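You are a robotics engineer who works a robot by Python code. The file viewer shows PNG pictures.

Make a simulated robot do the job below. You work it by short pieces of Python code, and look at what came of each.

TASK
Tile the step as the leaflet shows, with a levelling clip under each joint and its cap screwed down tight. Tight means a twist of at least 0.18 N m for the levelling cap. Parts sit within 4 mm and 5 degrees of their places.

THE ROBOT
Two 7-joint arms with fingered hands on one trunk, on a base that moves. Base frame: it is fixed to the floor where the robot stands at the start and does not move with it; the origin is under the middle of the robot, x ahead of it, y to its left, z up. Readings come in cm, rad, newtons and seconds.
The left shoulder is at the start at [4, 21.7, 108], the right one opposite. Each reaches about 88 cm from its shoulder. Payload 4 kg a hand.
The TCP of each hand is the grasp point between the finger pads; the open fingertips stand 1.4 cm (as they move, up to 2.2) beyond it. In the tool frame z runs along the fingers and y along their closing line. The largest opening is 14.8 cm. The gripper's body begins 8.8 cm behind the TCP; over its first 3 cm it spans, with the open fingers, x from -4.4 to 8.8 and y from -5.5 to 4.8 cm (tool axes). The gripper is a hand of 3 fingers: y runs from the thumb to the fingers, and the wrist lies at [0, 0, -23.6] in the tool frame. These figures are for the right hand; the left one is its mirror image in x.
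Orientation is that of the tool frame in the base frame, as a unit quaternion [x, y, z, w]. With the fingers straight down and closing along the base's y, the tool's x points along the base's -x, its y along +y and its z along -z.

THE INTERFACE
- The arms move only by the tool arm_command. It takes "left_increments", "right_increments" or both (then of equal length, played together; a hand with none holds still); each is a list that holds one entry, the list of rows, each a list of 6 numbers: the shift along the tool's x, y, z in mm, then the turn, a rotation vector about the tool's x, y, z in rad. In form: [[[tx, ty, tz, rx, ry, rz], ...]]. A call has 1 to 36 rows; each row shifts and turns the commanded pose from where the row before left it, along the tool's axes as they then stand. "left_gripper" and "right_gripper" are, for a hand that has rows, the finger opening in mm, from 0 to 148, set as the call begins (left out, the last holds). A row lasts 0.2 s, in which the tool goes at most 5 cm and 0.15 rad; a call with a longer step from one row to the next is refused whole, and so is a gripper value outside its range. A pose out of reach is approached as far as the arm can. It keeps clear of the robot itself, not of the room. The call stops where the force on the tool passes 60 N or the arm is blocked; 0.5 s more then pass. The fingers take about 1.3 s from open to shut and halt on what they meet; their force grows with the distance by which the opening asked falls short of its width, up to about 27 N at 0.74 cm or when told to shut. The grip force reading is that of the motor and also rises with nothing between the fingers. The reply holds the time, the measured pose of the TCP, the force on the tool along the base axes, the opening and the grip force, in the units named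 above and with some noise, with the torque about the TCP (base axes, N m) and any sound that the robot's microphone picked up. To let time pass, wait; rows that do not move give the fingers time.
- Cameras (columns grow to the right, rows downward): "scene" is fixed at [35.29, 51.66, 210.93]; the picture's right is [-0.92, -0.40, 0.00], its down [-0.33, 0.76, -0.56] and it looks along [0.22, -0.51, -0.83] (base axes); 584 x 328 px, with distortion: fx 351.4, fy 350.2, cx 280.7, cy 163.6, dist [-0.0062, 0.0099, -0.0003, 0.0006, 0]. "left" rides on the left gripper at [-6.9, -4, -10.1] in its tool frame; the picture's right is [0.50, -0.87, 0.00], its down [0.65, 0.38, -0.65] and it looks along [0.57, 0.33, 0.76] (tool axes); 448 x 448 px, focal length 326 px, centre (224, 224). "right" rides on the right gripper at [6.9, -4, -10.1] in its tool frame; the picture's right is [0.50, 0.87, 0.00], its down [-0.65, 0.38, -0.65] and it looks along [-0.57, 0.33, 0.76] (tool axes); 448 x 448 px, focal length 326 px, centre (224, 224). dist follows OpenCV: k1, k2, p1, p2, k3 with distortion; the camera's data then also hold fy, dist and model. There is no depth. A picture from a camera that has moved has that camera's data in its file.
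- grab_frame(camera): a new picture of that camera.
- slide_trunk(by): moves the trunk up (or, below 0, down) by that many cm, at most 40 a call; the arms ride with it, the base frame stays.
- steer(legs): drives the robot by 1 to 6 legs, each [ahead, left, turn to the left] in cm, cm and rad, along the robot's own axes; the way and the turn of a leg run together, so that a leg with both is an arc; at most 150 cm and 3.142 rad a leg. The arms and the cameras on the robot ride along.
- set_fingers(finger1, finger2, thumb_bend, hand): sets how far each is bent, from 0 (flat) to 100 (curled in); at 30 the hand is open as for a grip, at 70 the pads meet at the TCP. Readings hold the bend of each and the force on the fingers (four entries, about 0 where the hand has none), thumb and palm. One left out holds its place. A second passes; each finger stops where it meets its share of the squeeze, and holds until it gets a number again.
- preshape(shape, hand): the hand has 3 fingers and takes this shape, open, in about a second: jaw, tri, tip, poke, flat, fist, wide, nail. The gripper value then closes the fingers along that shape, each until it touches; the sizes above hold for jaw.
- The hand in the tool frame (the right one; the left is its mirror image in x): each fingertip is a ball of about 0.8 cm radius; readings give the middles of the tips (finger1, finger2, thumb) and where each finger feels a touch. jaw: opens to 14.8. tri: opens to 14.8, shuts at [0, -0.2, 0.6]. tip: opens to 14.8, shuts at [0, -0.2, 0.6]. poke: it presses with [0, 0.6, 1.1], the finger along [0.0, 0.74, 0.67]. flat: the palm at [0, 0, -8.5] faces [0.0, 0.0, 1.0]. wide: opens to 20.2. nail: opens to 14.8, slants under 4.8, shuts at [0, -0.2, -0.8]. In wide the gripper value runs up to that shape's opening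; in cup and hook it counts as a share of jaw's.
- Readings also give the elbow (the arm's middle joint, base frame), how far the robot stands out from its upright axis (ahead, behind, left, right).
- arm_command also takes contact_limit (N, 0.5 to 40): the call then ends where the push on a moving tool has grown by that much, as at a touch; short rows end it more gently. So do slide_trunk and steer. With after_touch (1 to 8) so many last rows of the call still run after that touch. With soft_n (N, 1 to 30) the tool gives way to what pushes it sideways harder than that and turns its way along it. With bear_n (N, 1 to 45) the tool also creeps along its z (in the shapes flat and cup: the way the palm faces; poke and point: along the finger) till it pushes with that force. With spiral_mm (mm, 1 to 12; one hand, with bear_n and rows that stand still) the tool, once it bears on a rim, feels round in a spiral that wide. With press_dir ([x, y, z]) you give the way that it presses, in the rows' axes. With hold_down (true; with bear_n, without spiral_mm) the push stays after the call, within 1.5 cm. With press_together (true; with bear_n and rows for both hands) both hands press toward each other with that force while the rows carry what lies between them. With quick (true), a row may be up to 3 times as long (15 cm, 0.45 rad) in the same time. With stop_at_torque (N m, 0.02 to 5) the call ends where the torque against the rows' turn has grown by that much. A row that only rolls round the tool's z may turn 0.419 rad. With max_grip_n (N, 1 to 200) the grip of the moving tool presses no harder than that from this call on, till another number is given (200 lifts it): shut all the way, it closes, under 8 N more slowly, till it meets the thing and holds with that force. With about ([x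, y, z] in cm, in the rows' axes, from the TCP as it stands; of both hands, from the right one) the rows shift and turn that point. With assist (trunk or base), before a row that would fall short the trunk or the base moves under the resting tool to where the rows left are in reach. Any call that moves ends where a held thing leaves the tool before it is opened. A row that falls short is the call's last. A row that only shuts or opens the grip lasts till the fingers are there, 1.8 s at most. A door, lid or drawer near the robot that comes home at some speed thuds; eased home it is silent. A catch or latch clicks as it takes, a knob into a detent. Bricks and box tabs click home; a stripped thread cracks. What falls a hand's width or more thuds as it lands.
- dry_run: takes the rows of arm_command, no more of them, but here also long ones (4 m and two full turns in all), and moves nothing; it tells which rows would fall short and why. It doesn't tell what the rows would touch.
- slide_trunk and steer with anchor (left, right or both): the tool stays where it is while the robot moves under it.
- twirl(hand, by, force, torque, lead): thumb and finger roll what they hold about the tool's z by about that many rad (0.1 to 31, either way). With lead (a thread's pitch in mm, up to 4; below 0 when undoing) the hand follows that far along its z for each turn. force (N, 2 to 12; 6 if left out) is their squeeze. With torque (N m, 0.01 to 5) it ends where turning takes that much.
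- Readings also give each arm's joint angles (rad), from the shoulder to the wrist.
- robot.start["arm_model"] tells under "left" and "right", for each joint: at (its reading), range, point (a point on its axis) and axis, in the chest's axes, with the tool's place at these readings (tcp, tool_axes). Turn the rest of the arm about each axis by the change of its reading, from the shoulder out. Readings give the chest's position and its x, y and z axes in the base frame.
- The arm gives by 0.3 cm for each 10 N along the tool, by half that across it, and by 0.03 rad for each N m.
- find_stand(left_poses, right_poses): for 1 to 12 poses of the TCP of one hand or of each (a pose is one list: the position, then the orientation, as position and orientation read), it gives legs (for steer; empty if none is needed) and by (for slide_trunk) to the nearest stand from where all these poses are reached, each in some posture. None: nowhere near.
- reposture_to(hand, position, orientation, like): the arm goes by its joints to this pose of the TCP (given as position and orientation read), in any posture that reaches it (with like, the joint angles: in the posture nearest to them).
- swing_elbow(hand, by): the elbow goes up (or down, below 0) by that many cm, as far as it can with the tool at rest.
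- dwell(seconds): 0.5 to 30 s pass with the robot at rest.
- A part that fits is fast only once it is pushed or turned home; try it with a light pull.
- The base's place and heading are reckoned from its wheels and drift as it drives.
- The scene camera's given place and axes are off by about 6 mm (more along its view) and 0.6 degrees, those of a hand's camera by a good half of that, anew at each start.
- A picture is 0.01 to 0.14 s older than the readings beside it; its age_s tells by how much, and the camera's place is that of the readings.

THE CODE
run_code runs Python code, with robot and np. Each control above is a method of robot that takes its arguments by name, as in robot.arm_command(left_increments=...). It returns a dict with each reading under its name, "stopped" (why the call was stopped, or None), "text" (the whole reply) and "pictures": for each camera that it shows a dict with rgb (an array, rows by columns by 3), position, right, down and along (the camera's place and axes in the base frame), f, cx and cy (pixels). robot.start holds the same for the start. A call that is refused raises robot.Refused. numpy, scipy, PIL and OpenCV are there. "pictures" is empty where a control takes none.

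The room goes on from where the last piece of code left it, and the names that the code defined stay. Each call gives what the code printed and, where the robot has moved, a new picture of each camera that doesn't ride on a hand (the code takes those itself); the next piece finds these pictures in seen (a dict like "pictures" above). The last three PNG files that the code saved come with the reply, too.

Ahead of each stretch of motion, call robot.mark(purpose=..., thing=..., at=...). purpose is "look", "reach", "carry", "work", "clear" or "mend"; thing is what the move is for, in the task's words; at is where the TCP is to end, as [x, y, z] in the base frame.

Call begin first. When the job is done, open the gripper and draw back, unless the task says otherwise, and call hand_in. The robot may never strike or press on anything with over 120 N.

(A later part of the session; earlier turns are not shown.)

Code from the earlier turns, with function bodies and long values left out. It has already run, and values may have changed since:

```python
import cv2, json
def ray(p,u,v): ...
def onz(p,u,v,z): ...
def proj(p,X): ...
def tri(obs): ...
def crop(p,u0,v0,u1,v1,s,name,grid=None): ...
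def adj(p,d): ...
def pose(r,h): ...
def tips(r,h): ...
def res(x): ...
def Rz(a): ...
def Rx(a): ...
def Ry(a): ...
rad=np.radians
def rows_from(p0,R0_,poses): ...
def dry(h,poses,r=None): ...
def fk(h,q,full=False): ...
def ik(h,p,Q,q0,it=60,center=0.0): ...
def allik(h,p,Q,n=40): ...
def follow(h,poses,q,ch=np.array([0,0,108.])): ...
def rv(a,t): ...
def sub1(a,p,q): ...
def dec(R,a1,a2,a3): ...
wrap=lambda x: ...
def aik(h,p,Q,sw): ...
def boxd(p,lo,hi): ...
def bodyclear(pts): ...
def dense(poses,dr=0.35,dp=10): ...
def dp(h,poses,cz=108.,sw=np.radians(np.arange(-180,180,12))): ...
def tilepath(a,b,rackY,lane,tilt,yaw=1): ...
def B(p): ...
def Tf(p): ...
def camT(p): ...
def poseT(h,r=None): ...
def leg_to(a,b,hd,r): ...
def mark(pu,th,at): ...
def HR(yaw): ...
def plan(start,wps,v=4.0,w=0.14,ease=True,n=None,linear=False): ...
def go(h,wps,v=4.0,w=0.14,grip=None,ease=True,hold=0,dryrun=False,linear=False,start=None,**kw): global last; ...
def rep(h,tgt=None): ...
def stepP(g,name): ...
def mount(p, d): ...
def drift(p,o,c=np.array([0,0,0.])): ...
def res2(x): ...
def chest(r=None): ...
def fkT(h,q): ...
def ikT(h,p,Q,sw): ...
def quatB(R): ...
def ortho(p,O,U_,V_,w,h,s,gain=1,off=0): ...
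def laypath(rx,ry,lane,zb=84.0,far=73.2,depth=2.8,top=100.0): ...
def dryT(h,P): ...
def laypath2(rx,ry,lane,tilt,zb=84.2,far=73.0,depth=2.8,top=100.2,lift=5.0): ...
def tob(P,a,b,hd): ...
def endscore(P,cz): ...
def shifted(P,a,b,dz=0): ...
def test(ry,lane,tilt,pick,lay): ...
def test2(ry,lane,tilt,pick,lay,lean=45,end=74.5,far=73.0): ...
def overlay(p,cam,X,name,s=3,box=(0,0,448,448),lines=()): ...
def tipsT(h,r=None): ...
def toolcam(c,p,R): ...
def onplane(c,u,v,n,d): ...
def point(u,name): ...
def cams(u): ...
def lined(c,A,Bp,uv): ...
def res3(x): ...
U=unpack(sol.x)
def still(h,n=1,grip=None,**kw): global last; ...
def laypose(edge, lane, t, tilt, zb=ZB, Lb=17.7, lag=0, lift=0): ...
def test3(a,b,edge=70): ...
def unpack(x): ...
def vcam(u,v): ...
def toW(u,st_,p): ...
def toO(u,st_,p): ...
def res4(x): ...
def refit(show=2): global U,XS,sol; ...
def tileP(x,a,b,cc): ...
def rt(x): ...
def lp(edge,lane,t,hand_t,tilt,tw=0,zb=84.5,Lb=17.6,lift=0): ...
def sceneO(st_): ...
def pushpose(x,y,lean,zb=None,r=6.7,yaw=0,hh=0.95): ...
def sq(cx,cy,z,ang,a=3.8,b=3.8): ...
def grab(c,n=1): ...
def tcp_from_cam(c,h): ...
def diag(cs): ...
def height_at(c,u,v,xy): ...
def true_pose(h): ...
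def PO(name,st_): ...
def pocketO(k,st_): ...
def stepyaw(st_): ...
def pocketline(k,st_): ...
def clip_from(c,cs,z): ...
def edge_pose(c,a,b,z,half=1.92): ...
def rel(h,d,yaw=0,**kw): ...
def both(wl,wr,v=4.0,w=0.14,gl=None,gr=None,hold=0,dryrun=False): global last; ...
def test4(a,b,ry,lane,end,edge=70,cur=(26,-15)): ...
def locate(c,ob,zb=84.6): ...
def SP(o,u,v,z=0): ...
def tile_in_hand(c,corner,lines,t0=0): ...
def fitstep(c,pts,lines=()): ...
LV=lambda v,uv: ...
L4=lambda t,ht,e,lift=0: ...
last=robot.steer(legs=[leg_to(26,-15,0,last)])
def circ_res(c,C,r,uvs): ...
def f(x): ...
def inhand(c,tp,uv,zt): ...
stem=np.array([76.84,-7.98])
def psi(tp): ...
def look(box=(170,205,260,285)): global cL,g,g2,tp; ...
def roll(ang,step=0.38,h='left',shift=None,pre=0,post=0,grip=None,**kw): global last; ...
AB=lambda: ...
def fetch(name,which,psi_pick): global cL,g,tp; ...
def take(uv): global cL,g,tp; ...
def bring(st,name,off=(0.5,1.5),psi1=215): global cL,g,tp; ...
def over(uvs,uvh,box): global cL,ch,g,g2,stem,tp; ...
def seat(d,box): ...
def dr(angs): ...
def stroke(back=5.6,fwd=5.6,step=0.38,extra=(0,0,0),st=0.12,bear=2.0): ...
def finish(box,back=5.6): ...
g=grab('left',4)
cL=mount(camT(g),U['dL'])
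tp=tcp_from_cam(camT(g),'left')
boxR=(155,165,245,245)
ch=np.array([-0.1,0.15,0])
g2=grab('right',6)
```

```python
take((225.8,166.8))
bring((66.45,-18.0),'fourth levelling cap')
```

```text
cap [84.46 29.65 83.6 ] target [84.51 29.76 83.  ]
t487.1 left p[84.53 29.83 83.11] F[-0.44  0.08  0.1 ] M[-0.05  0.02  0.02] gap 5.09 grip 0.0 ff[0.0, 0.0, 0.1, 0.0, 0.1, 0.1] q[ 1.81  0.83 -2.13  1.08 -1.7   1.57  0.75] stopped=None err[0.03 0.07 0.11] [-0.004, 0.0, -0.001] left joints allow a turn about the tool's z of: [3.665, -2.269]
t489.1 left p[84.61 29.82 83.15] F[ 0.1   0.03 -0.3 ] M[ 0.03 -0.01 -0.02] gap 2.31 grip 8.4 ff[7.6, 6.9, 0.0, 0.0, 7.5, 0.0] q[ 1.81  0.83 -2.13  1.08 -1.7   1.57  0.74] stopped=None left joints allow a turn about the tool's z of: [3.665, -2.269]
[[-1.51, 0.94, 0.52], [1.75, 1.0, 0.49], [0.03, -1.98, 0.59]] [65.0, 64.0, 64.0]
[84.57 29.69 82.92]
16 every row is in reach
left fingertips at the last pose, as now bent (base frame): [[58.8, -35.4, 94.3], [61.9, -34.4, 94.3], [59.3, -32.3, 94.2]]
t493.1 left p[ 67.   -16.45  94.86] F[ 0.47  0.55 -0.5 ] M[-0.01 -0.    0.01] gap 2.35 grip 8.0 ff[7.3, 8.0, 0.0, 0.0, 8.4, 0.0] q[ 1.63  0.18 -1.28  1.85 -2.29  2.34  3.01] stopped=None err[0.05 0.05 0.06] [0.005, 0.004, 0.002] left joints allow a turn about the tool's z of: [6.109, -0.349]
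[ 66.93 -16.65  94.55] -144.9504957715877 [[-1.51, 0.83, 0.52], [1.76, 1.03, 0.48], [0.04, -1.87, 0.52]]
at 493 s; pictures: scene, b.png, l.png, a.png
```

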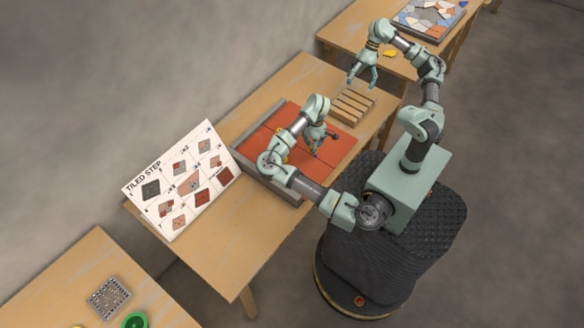

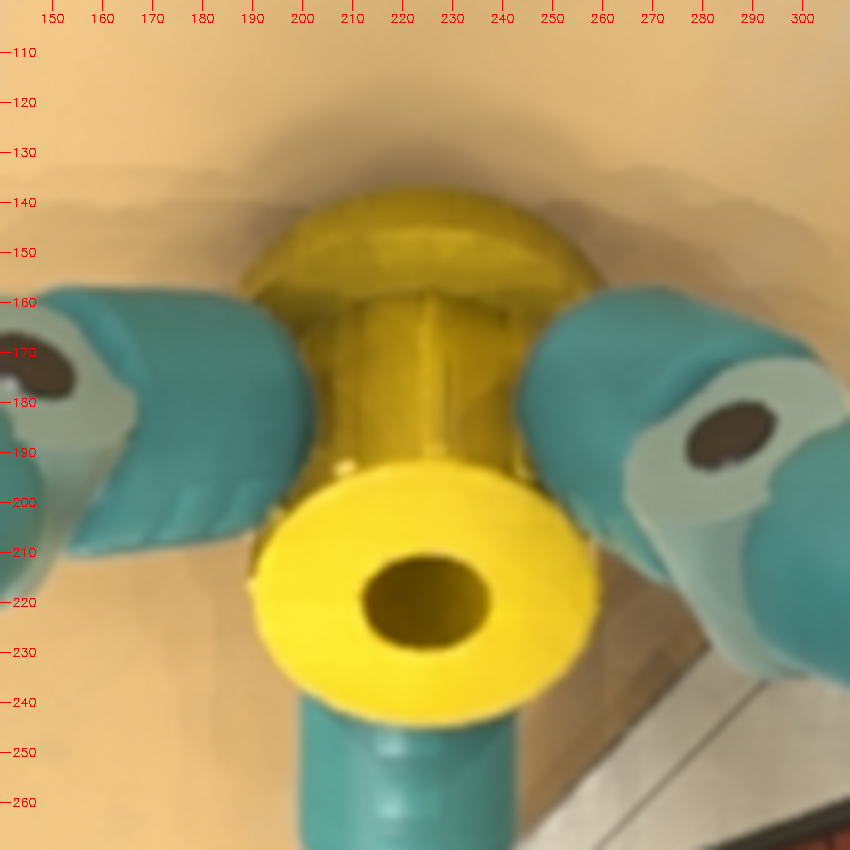

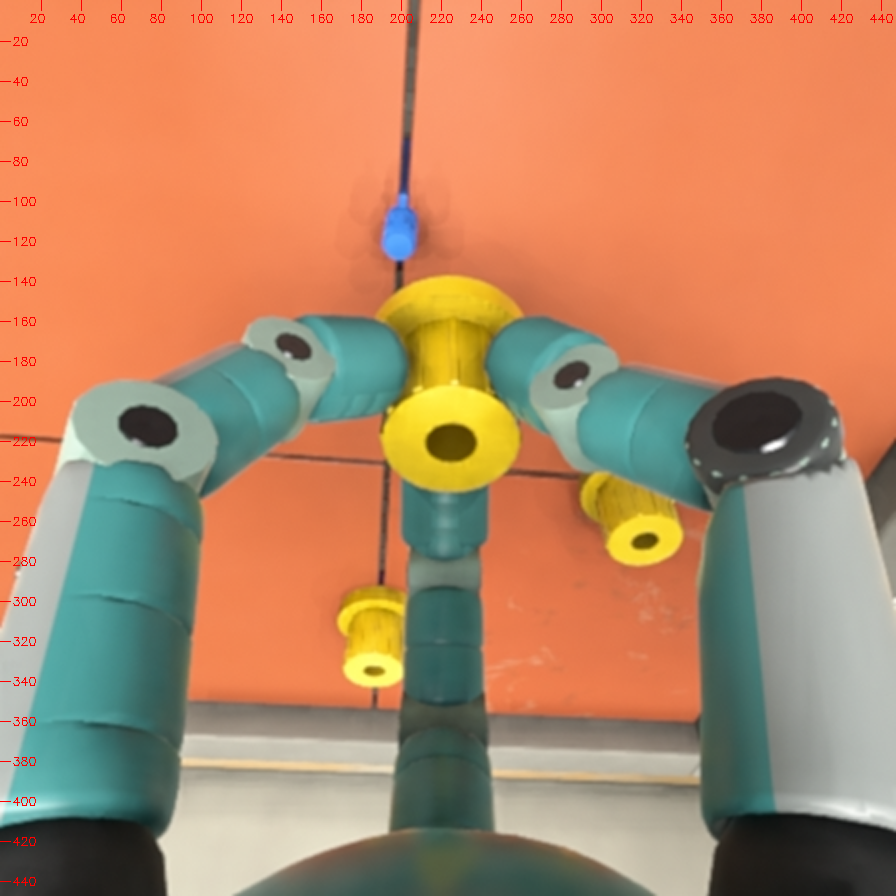

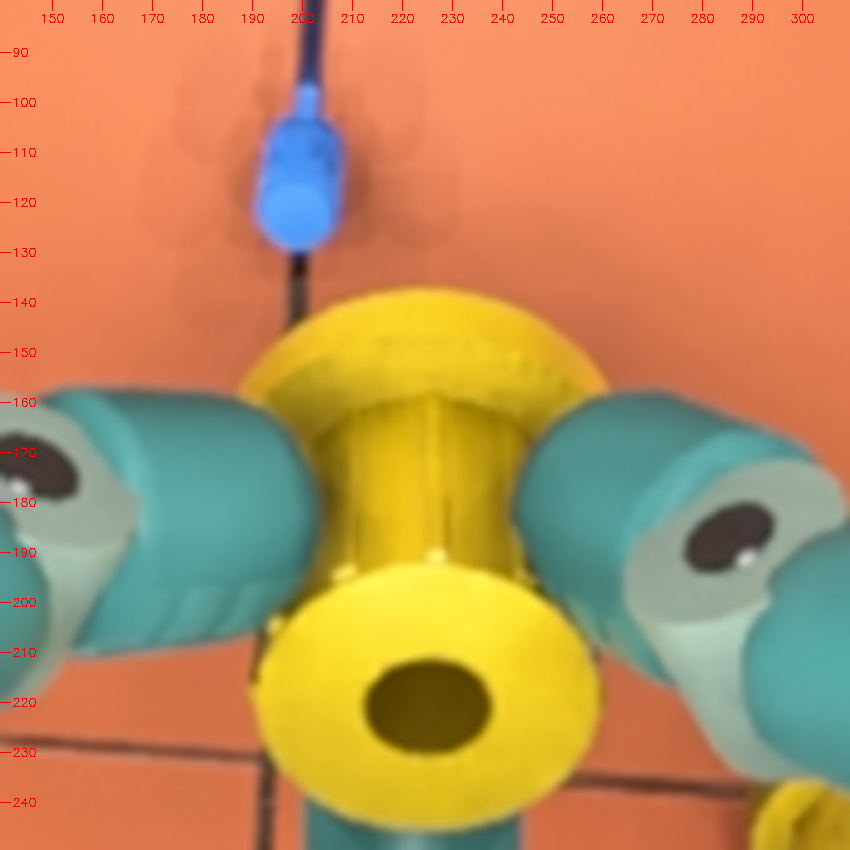

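```python
def over(uvs,uvh,box,ps=215,bias=0.04):
    global g,cL,tp,ch,stem,g2
    az=rad(150+psi(tp)); e=np.array([np.cos(az),np.sin(az),0])
    stem=onz(cL,*uvs,87.65)-bias*e; ch=inhand(cL,tp,uvh,-0.6); ch[2]=0; print('stem',stem,'ch',ch)
    Rc=HR(ps); pc=np.r_[stem[:2],0]-Rc@ch
    go('left',[(pc+np.r_[(tp[0]-pc)[:2]*0.2,92.5],Rc),(pc+[0,0,90.8],Rc)],start=tp,v=1.5)
    look(box)
boxN=(225,190,315,270)
over((199.3,123),(225.3,220.8),boxN,ps=205)
```

```text
stem [ 66.36 -17.91  87.65] ch [ 0.27 -0.03  0.  ]
t495.0 left p[ 66.21 -17.88  90.98] F[ 1.05 -1.16  0.1 ] M[-0.01 -0.01 -0.03] gap 2.35 grip 8.5 ff[7.2, 8.0, 0.0, 0.0, 8.4, 0.0] q[ 1.57  0.16 -1.33  1.89 -2.32  2.26  2.93] stopped=None err[0.09 0.18 0.18] [-0.003, -0.01, 0.002] left joints allow a turn about the tool's z of: [6.109, -0.349]
tcp [ 66.24 -18.12  90.91] cap [ 66.47 -17.98  90.92] psi -154.8 [[-1.51, 0.83, 0.52], [1.76, 1.03, 0.48], [0.04, -1.87, 0.52]]
at 495 s; pictures: scene, l.png, r.png
```

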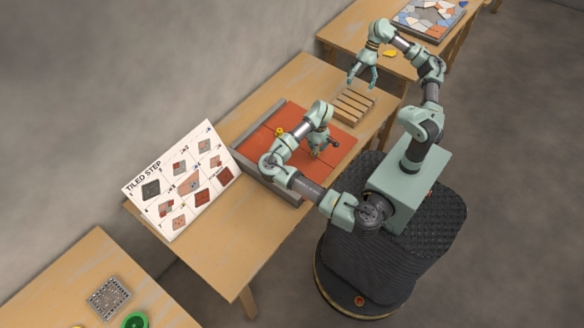

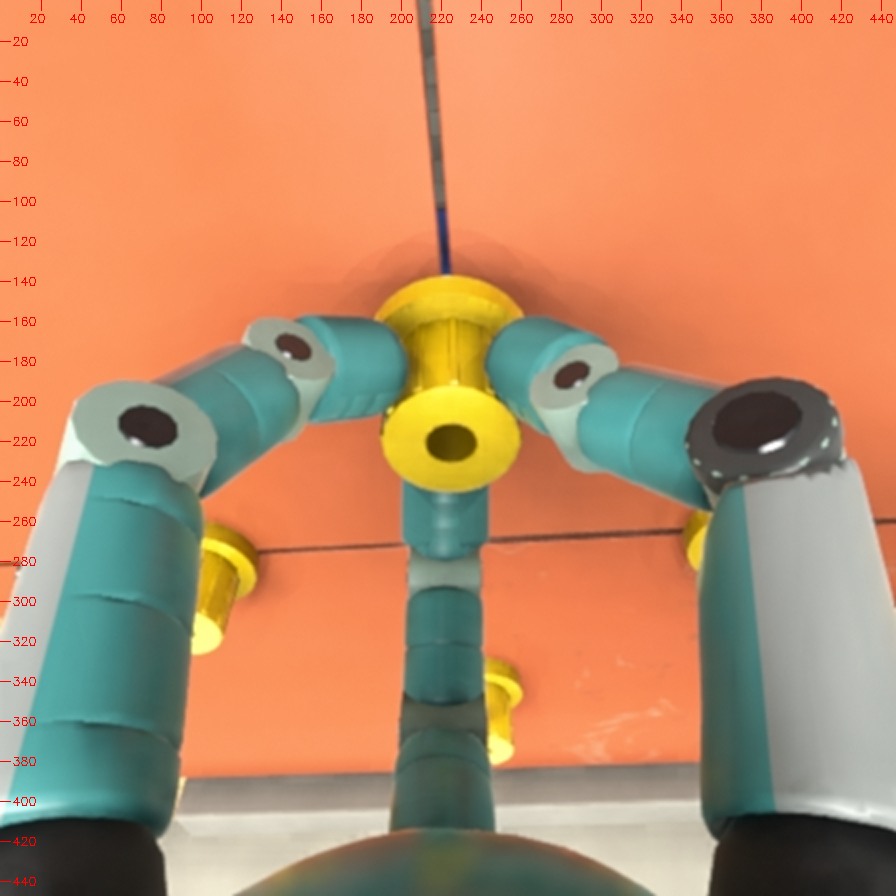

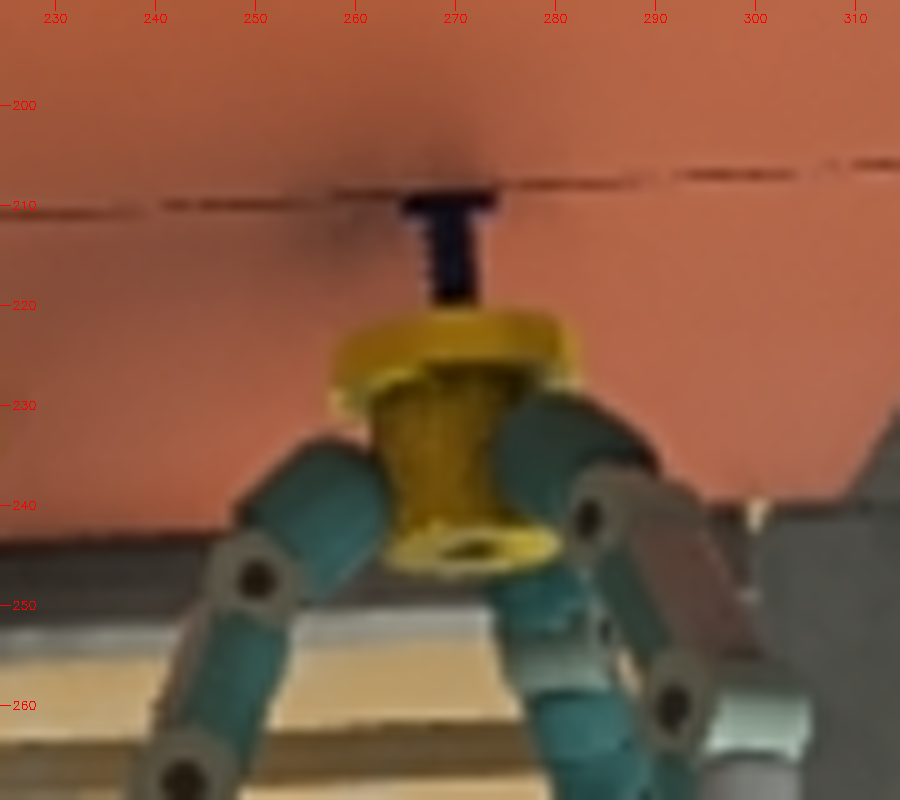

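```python
ch=inhand(cL,tp,(225.5,220.8),-0.6); ch[2]=0; cc=tp[0]+tp[1]@ch
a,b=onz(cL,211.7,2,85.4),onz(cL,222.5,135,85.4); yj=b[1]+(cc[0]-b[0])*(b[1]-a[1])/(b[0]-a[0]); print(ch,cc,a,b,yj)
d=np.array([-0.05,yj-cc[1],0]); print(d)
assert np.linalg.norm(d)<0.35
seat(d,boxN)
dr([5.6])
```

```text
[ 0.28 -0.03  0.  ] [ 66.47 -17.97  90.92] [ 59.88 -18.01  85.4 ] [ 65.74 -18.04  85.4 ] -18.040646124479068
[-0.05 -0.07  0.  ]
t497.1 left p[ 66.2  -17.89  89.66] F[-0.66 -0.6   1.  ] M[ 0.05  0.   -0.03] gap 2.36 grip 10.1 ff[8.8, 8.5, 0.0, 0.0, 9.5, 0.1] q[ 1.54  0.16 -1.35  1.9  -2.34  2.24  2.94] stopped=stopped in row 8 (left hand): the force on the tool changed by as much as was asked; the commanded pose now lies on the row's line, as far along as the tool got err[0.02 0.3  0.66] [0.001, 0.0, -0.001] left joints allow a turn about the tool's z of: [6.109, -0.349] stopped in row 8 (left hand): the force on the tool changed by as much as was asked; the commanded pose now lies on the row's line, as far along as the tool got
tcp [ 66.28 -17.97  89.63] cap [ 66.52 -17.82  89.63] psi -154.9 [[-1.51, 0.83, 0.52], [1.7, 1.01, 0.45], [-0.04, -1.89, 0.58]]
every row is in reach
at 497 s; pictures: scene, l.png, r.png
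```

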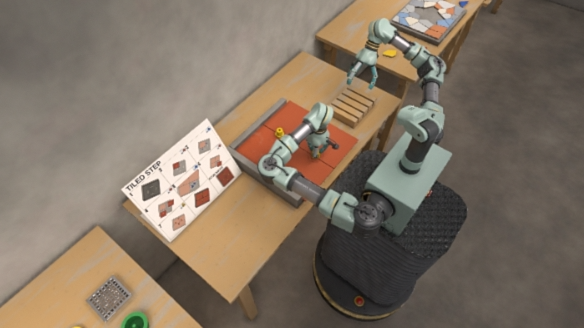

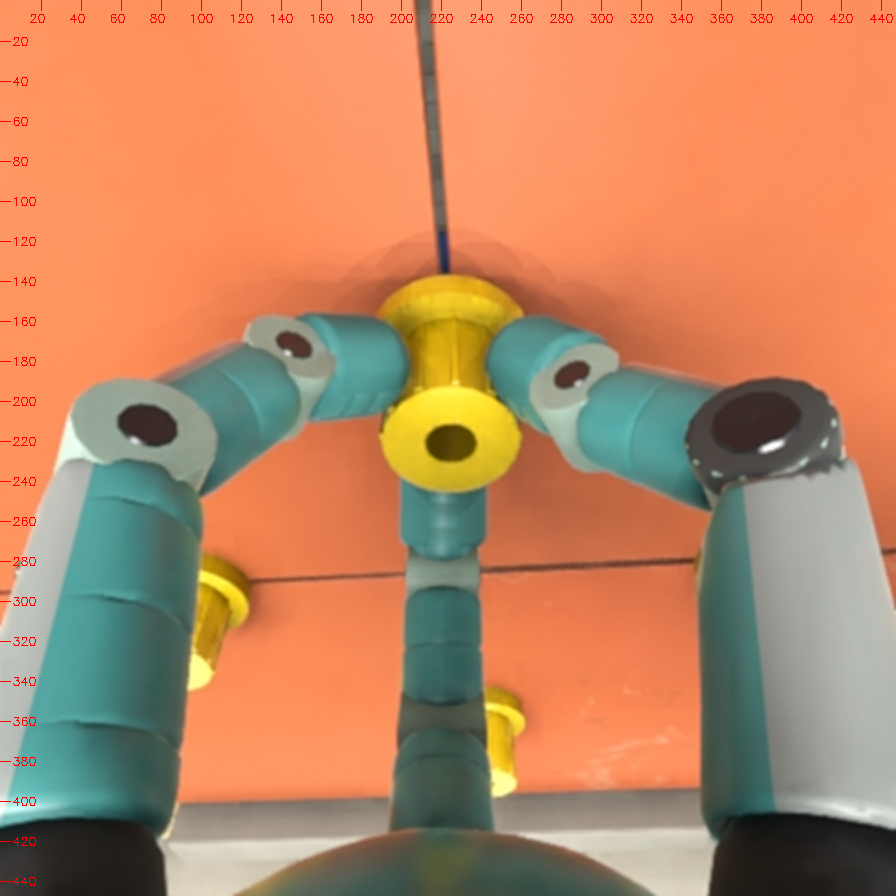

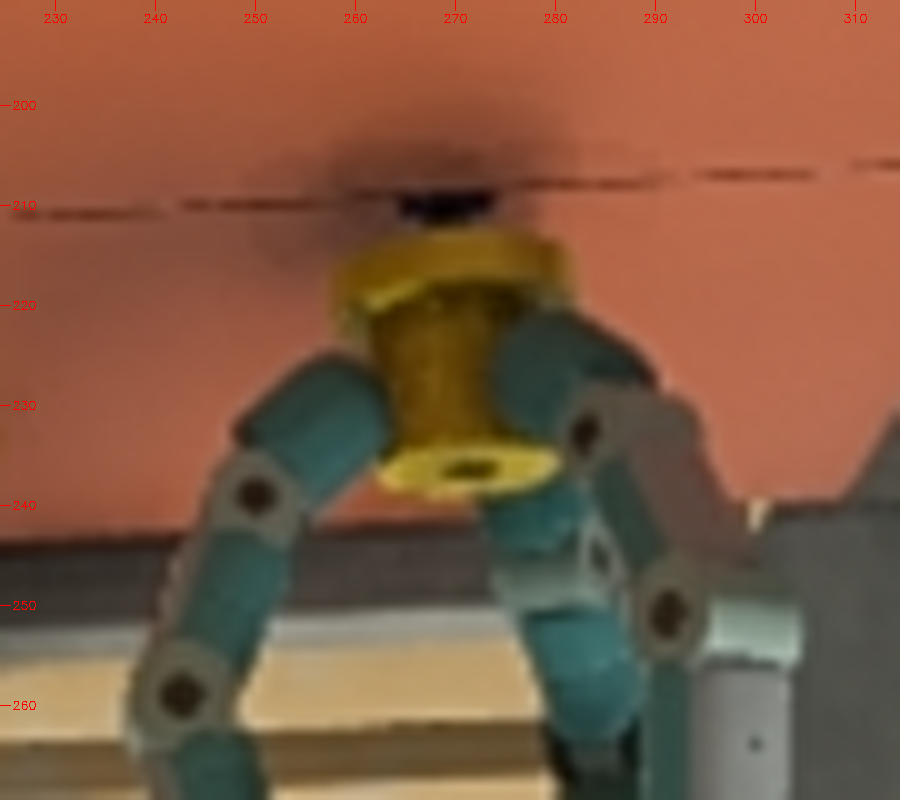

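```python
ch=np.array([0.21,0.0,0])
mark('work','fourth levelling cap',[66.4,-18.0,88.1])
roll(5.6,about=AB(),bear_n=2.5,stop_at_torque=0.12)
look(boxN)
dr([-5.6])
```

```text
t501.5 left p[ 66.37 -17.96  89.34] F[ 1.04 -0.74  2.2 ] M[ 0.03 -0.04  0.  ] gap 2.46 grip 9.5 ff[6.0, 8.6, 0.1, 0.0, 7.8, 0.0] q[ 1.95  0.15 -1.83  1.89 -1.72  1.51 -2.38] stopped=None left joints allow a turn about the tool's z of: [0.524, -5.934]
tcp [ 66.27 -18.11  89.2 ] cap [ 66.36 -17.92  89.2 ] psi -115.9 [[-1.51, 0.83, 0.52], [1.83, 0.95, 0.48], [0.02, -1.92, 0.53]]
every row is in reach
at 502 s; pictures: scene, l.png, r.png
```

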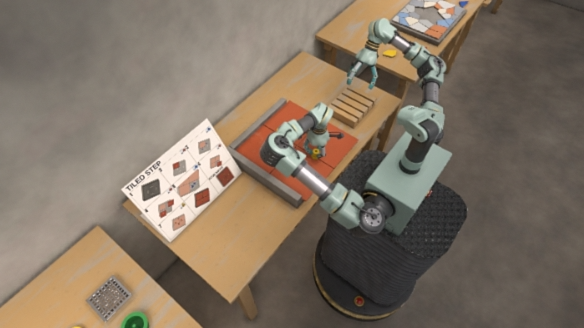

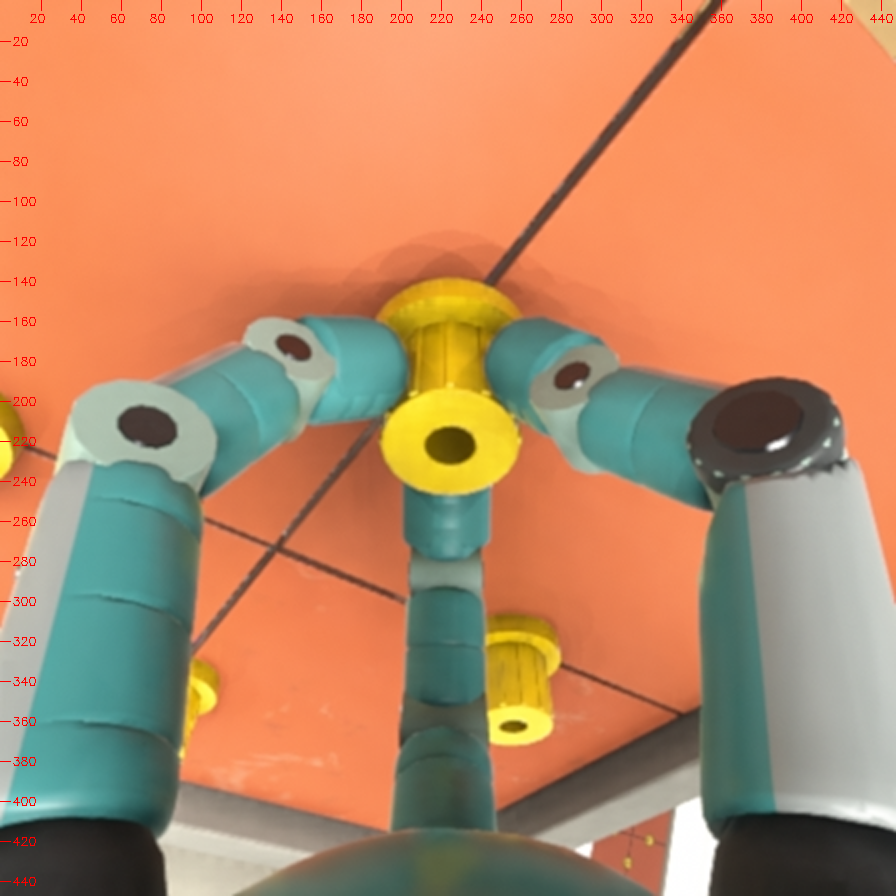

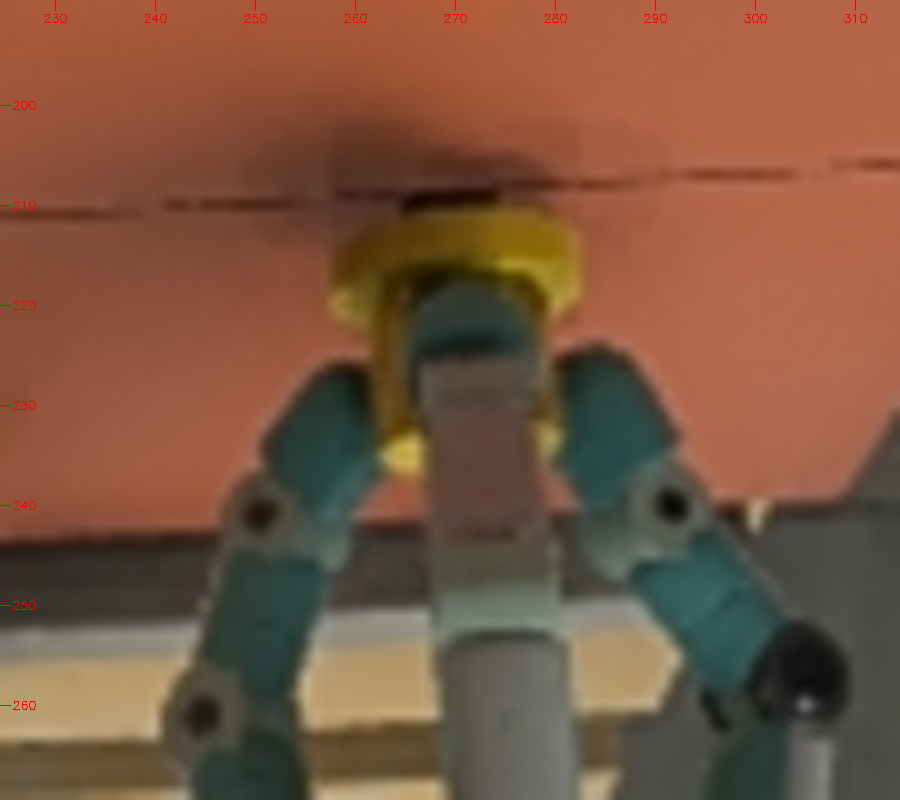

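```python
new=np.array([0.03,0.12,0]); ex=tp[1]@(ch-new); ex[2]=0; ch=new
for i in range(3):
    r=stroke(back=5.35 if i==0 else 5.6,fwd=5.6,step=0.38 if i<2 else 0.33,extra=ex if i==0 else (0,0,0))
    F=Tf(last['left_wrist_force'])
    if r or np.linalg.norm(F[:2])>4: break
look(boxN)
```

```text
t505.5 left p[ 66.29 -17.86  89.36] F[-0.19 -0.78  0.1 ] M[ 0.    0.02 -0.01] gap 4.16 grip 0.0 ff[0.0, 0.0, 0.0, 0.0, 0.0, 0.1] q[ 1.6   0.18 -1.44  1.9  -2.22  2.09  2.78] stopped=None left joints allow a turn about the tool's z of: [5.934, -0.698]
t511.2 left p[ 66.46 -17.81  88.93] F[ 1.26 -0.06  0.9 ] M[-0.01 -0.03  0.03] gap 2.61 grip 12.4 ff[8.7, 11.8, 0.2, 0.0, 9.4, 0.1] q[ 1.96  0.15 -1.87  1.9  -1.7   1.46 -2.62] stopped=None left joints allow a turn about the tool's z of: [0.349, -6.283]
t515.1 left p[ 66.37 -17.67  89.04] F[-0.58 -0.16  0.6 ] M[ 0.    0.02 -0.01] gap 4.02 grip 0.0 ff[0.0, 0.0, 0.0, 0.0, 0.1, 0.1] q[ 1.63  0.18 -1.49  1.9  -2.17  2.02  2.81] stopped=None left joints allow a turn about the tool's z of: [5.934, -0.698]
t520.8 left p[ 66.26 -17.81  88.68] F[-0.42  1.13  1.8 ] M[ 0.01 -0.01  0.05] gap 2.31 grip 11.8 ff[8.5, 11.3, 0.0, 0.0, 11.3, 0.0] q[ 1.96  0.14 -1.89  1.9  -1.69  1.44 -2.61] stopped=None left joints allow a turn about the tool's z of: [0.349, -6.283]
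t524.5 left p[ 66.42 -17.68  88.75] F[-0.12  0.07  0.5 ] M[-0.01  0.01 -0.01] gap 4.03 grip 0.1 ff[0.0, 0.0, 0.0, 0.0, 0.1, 0.0] q[ 1.66  0.19 -1.53  1.9  -2.12  1.95  2.85] stopped=None left joints allow a turn about the tool's z of: [5.934, -0.698]
t530.3 left p[ 66.13 -17.82  88.42] F[-1.62 -1.6   0.8 ] M[-0.05 -0.   -0.02] gap 2.29 grip 12.5 ff[10.6, 10.7, 0.0, 0.1, 9.2, 0.1] q[ 1.96  0.14 -1.91  1.9  -1.68  1.41 -2.6 ] stopped=None left joints allow a turn about the tool's z of: [0.349, -6.283]
tcp [ 66.24 -17.97  88.3 ] cap [ 66.35 -18.03  88.3 ] psi -130.2 [[-1.51, 0.9, 0.61], [1.78, 0.96, 0.59], [0.0, -1.73, 0.45]]
at 530 s; pictures: scene, l.png, r.png
```

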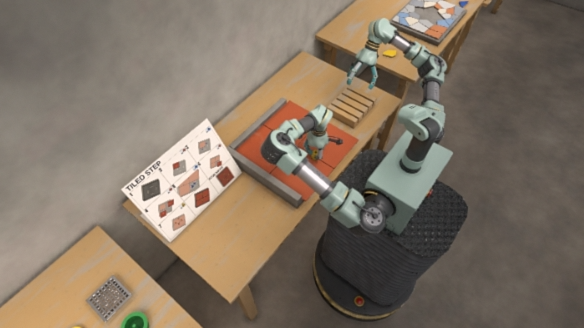

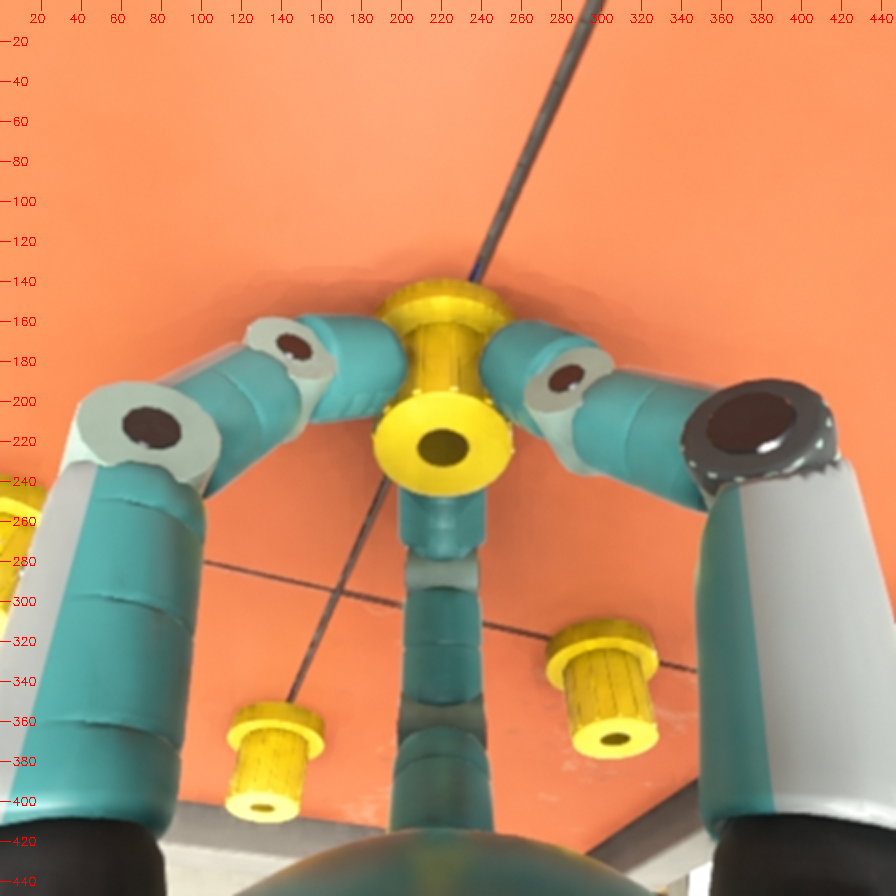

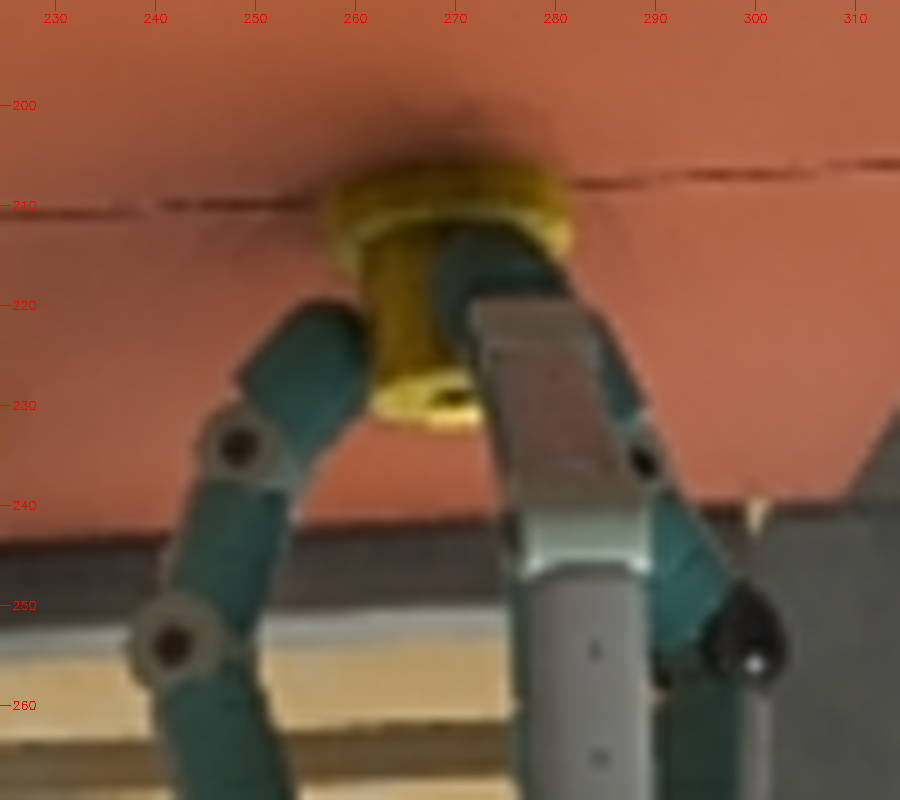

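```python
finish(boxN,back=4.8)
```

```text
t533.7 left p[ 66.46 -17.76  88.59] F[-0.15  0.17  0.  ] M[ 0.02  0.01 -0.01] gap 4.1 grip 0.1 ff[0.0, 0.1, 0.0, 0.0, 0.0, 0.1] q[ 1.75  0.18 -1.64  1.9  -1.99  1.79  2.11] stopped=None left joints allow a turn about the tool's z of: [5.061, -1.396]
t540.1 left p[ 66.42 -17.93  88.48] F[0.33 1.76 0.3 ] M[0.   0.02 0.05] gap 2.2 grip 12.3 ff[10.0, 12.1, 0.1, 0.0, 10.2, 0.0] q[ 1.92  0.14 -1.85  1.89 -1.74  1.5  -0.91] stopped=stopped in row 22 (left hand): the torque grew by the amount asked; the commanded pose is now the measured one left joints allow a turn about the tool's z of: [2.094, -4.538] stopped in row 22 (left hand): the torque grew by the amount asked; the commanded pose is now the measured one
torque 0.049999999999999996
t542.3 left p[ 66.43 -17.96  88.46] F[-0.88 -1.29 -0.4 ] M[0.02 0.03 0.22] gap 2.21 grip 17.9 ff[13.7, 19.3, 0.1, 0.1, 18.2, 0.0] q[ 1.92  0.14 -1.86  1.89 -1.74  1.49 -1.06] stopped=stopped in row 6 (left hand): the torque grew by the amount asked; the commanded pose is now the measured one left joints allow a turn about the tool's z of: [1.92, -4.712] stopped in row 6 (left hand): the torque grew by the amount asked; the commanded pose is now the measured one
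tcp [ 66.52 -18.26  88.29] cap [ 66.58 -18.15  88.29] psi -40.9 [[-1.42, 0.98, 0.55], [1.79, 0.81, 0.64], [0.03, -1.68, 0.51]]
at 542 s; pictures: scene, l.png, r.png
```

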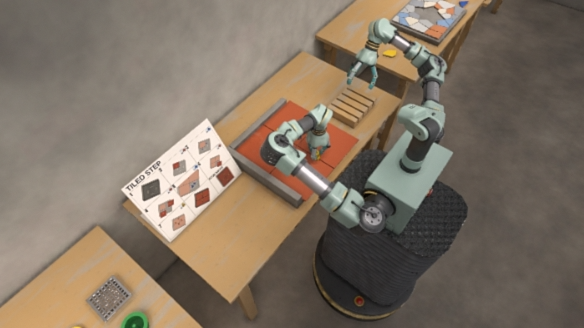

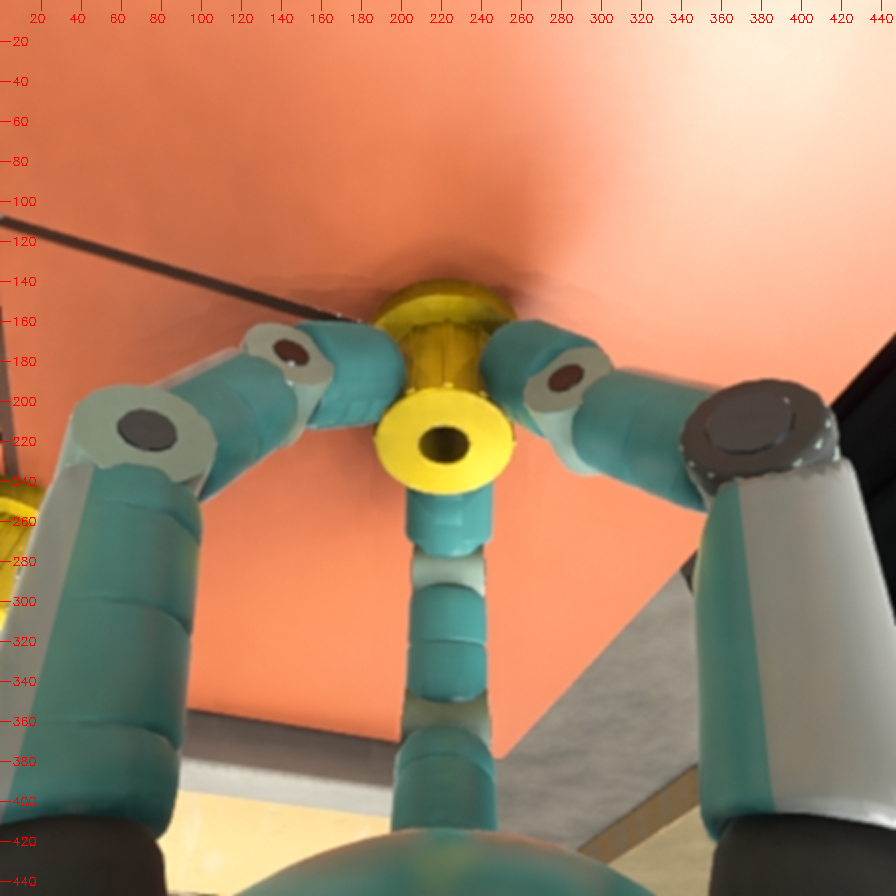

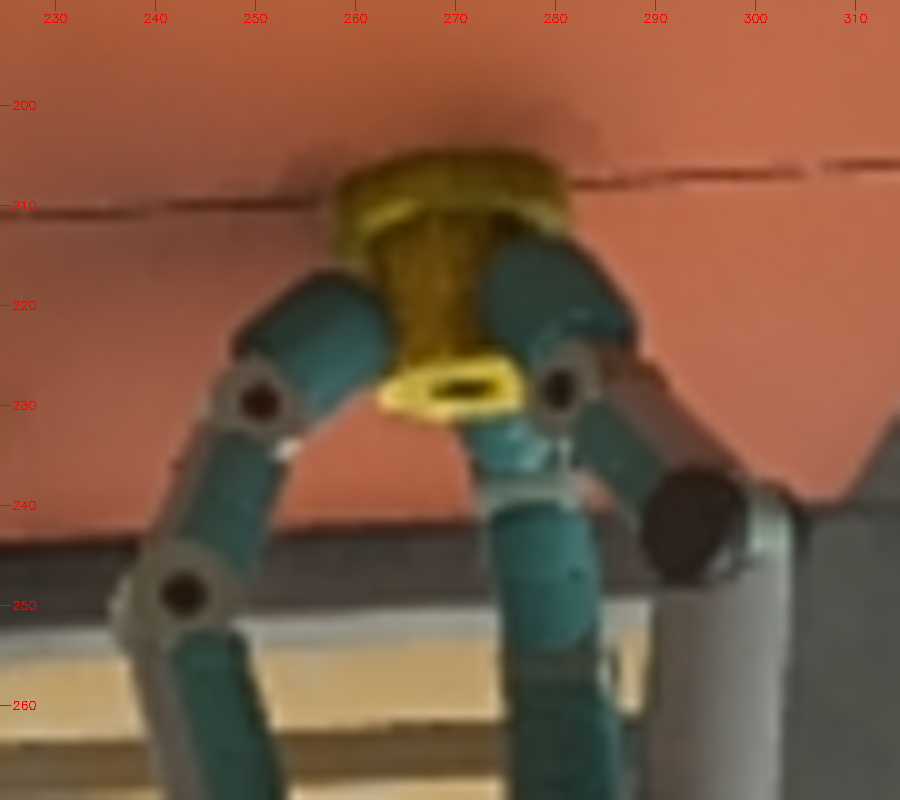

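```python
roll(0.07,step=0.02,about=AB(),stop_at_torque=0.1)
```

```text
t544.4 left p[ 66.42 -17.95  88.47] F[-1.82  0.94  0.6 ] M[0.02 0.03 0.24] gap 2.21 grip 18.3 ff[13.1, 19.3, 0.0, 0.0, 17.6, 0.1] q[ 1.93  0.14 -1.86  1.89 -1.73  1.48 -1.13] stopped=None left joints allow a turn about the tool's z of: [1.745, -4.712]
at 544 s; pictures: scene
```

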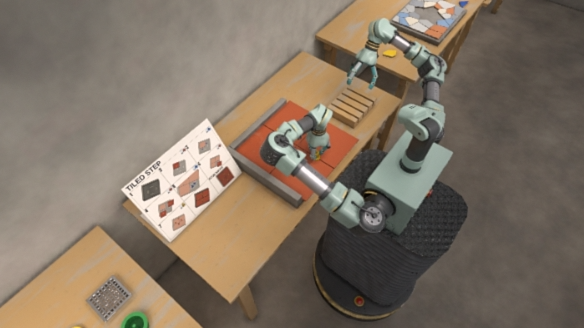

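```python
mark('clear','fourth levelling cap',[62,-12,108])
still('left',1,70)
s=true_pose('left')
wps=[(s[0]+[0,0,4.5],s[1]),(np.array([62,-12,108.]),HR(-75))]
go('left',wps,start=s,dryrun=True)
go('left',wps,start=s,v=3.5)
g=grab('left',4); cL=mount(camT(g),U['dL']); crop(g,0,0,448,448,2,'l.png',20)
g2=grab('right',6); cR=mount(camT(g2),U['dR']); crop(g2,60,110,380,270,4,'r.png',10)
s_=grab('scene',6); crop(s_,220,85,370,215,7,'s.png',10)
```

```text
t545.7 left p[ 66.43 -17.91  88.45] F[ 0.17  0.15 -0.7 ] M[ 0.    0.   -0.01] gap 6.83 grip 0.0 ff[0.0, 0.0, 0.0, 0.0, 0.0, 0.0] q[ 1.93  0.14 -1.86  1.89 -1.73  1.48 -1.14] stopped=None left joints allow a turn about the tool's z of: [1.745, -4.712]
[[-3.56, 2.1, 0.6], [3.63, 2.01, 0.58], [-0.07, -4.34, 0.6]] [52.0, 51.0, 51.0]
7 every row is in reach
left fingertips at the last pose, as now bent (base frame): [[58.4, -32.0, 107.5], [58.5, -24.7, 107.5], [52.1, -28.3, 107.5]]
t547.8 left p[ 61.91 -11.83 108.03] F[-0.14 -0.97 -0.2 ] M[ 0.03 -0.03  0.01] gap 6.87 grip 0.1 ff[0.0, 0.1, 0.1, 0.1, 0.0, 0.0] q[ 2.29  0.34 -1.67  1.9  -1.45  1.82 -1.95] stopped=None err[-0.09  0.17  0.03] [0.002, -0.001, -0.003] left joints allow a turn about the tool's z of: [1.047, -5.585]
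at 548 s; pictures: scene, l.png, r.png, s.png
```

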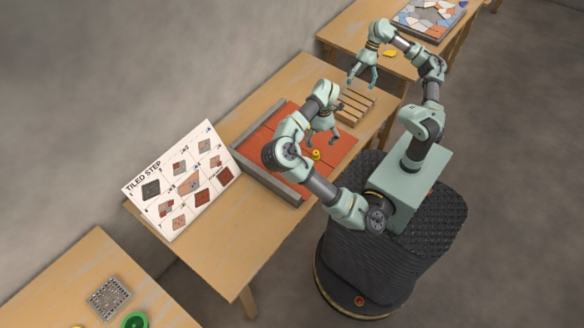

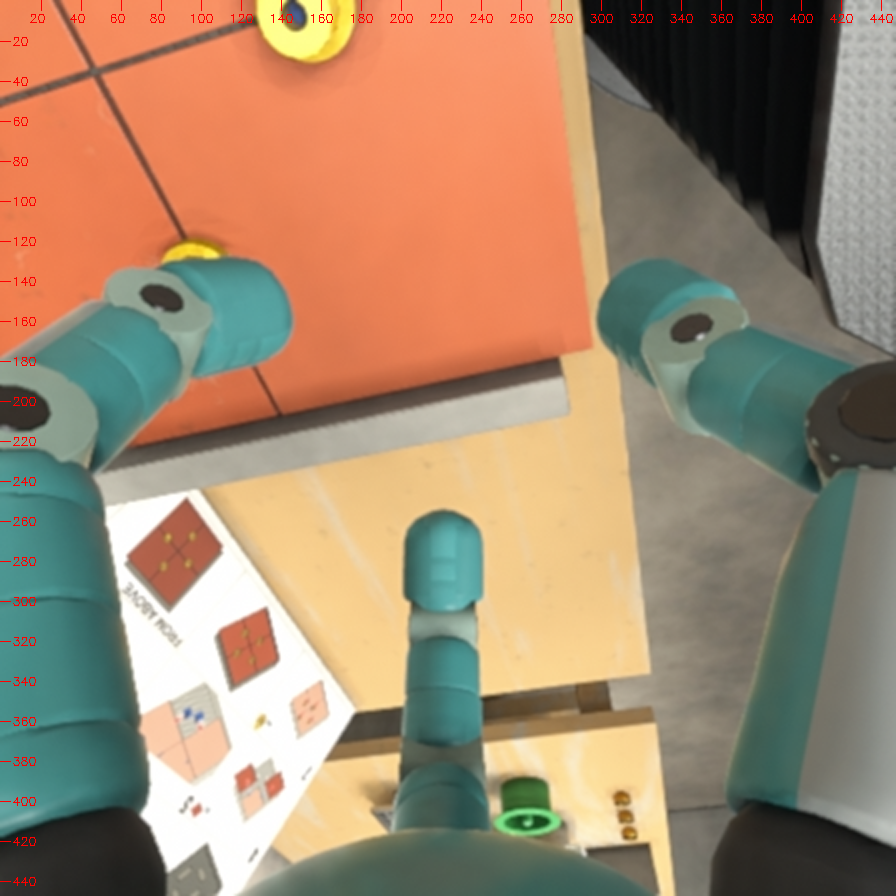

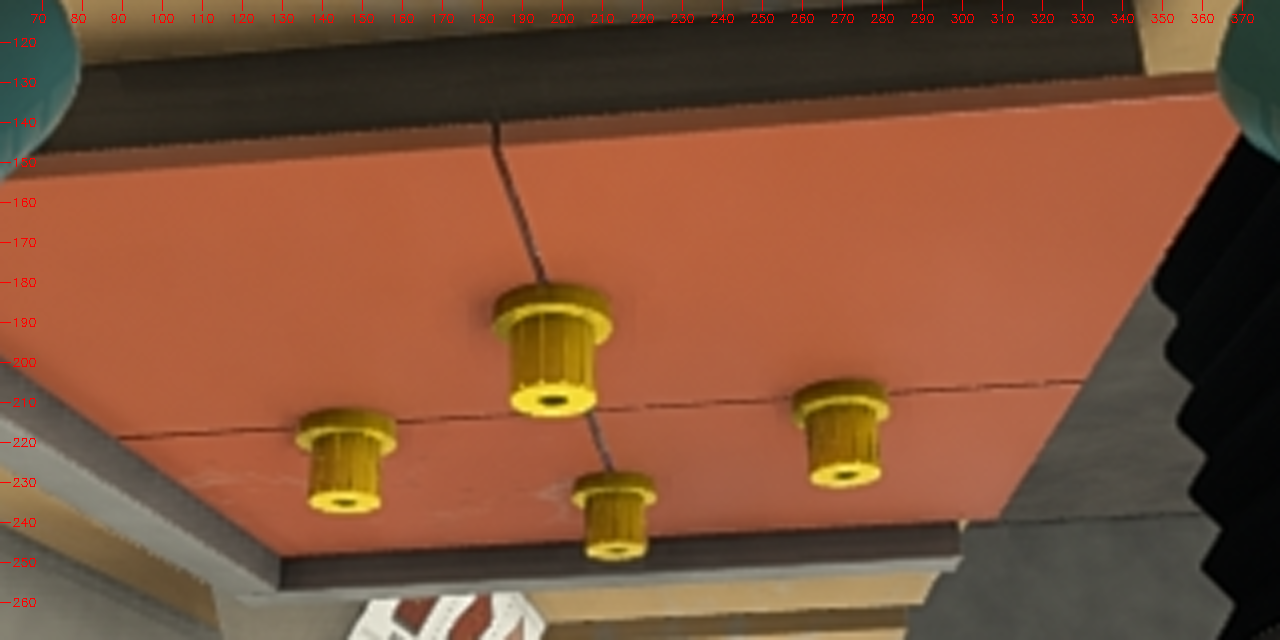

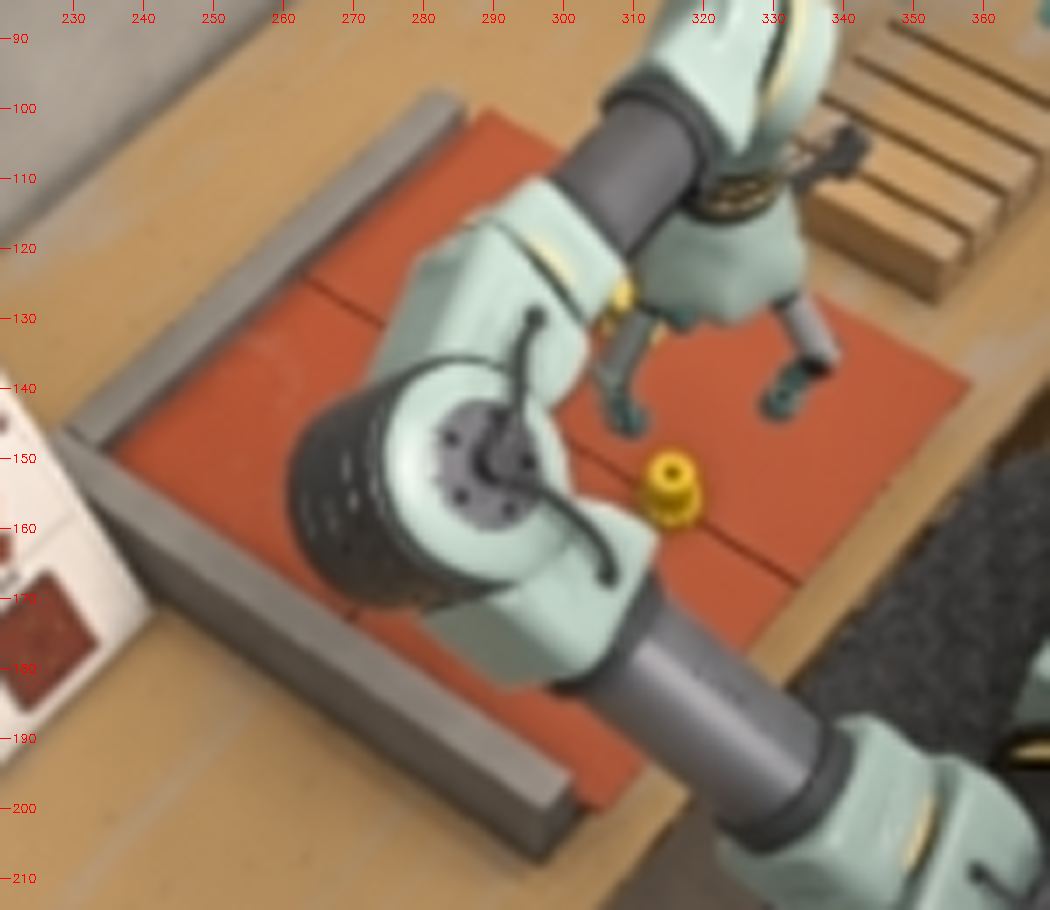

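```python
def width(c,g,P0,P1,n=12):
    out=[]
    P0,P1=np.array(P0,float),np.array(P1,float); e=(P1-P0)/np.linalg.norm(P1-P0); nn=np.array([-e[1],e[0],0])
    for t in np.linspace(0,1,n):
        ss=np.linspace(-0.9,0.9,181); uv=proj(c,(P0+t*(P1-P0))+ss[:,None]*nn).astype(np.float32)
        v=cv2.remap(g['f32'][...,0],uv[None,:,0],uv[None,:,1],cv2.INTER_LINEAR)[0]
        hi=np.median(np.r_[v[:25],v[-25:]]); lo=v.min(); out.append(((v<(hi+lo)/2).sum()*0.01))
    return np.round(np.median(out),2)
z=85.4
cr=onz(cL,47.5,36,z); print('crossing',cr)
print('near joint',width(cL,g,onz(cL,58,33,z),onz(cL,120,14,z)),'far joint',width(cL,g,onz(cL,5,50.5,z),onz(cL,38,39.5,z)),'left joint',width(cL,g,onz(cL,53,46,z),onz(cL,88,112,z)),'right joint',width(cL,g,onz(cL,30,4,z),onz(cL,42,26,z)))
print('wall end of left joint',onz(cL,140,206,z),'near-left corner',onz(cL,295.5,173.5,z))
# cap tops against the joint lines, seen from the side
for nm,top,base in [('R',(197.6,209.6),(197.0,183.8)),('F',(145.7,235.0),(146.3,215.8)),('N',(270.8,228.2),(269.4,208.9)),('L',(213.6,246.9),(212.8,229.6))]:
    b=onz(cR,*base,85.3); print(nm,'top above tile',(height_at(cR,*top,b[:2])[2]-85.3).round(2))
```

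```text
crossing [ 76.39 -17.8   85.4 ]
near joint 0.31 far joint 0.32 left joint 0.37 right joint 0.33
wall end of left joint [76.36  1.98 85.4 ] near-left corner [56.6   2.21 85.4 ]
R top above tile 3.67
F top above tile 3.33
N top above tile 3.3
L top above tile 3.43
at 548 s; pictures: none, as the robot has not moved
```

Request:
hand_in()

```text
Handed in.
```

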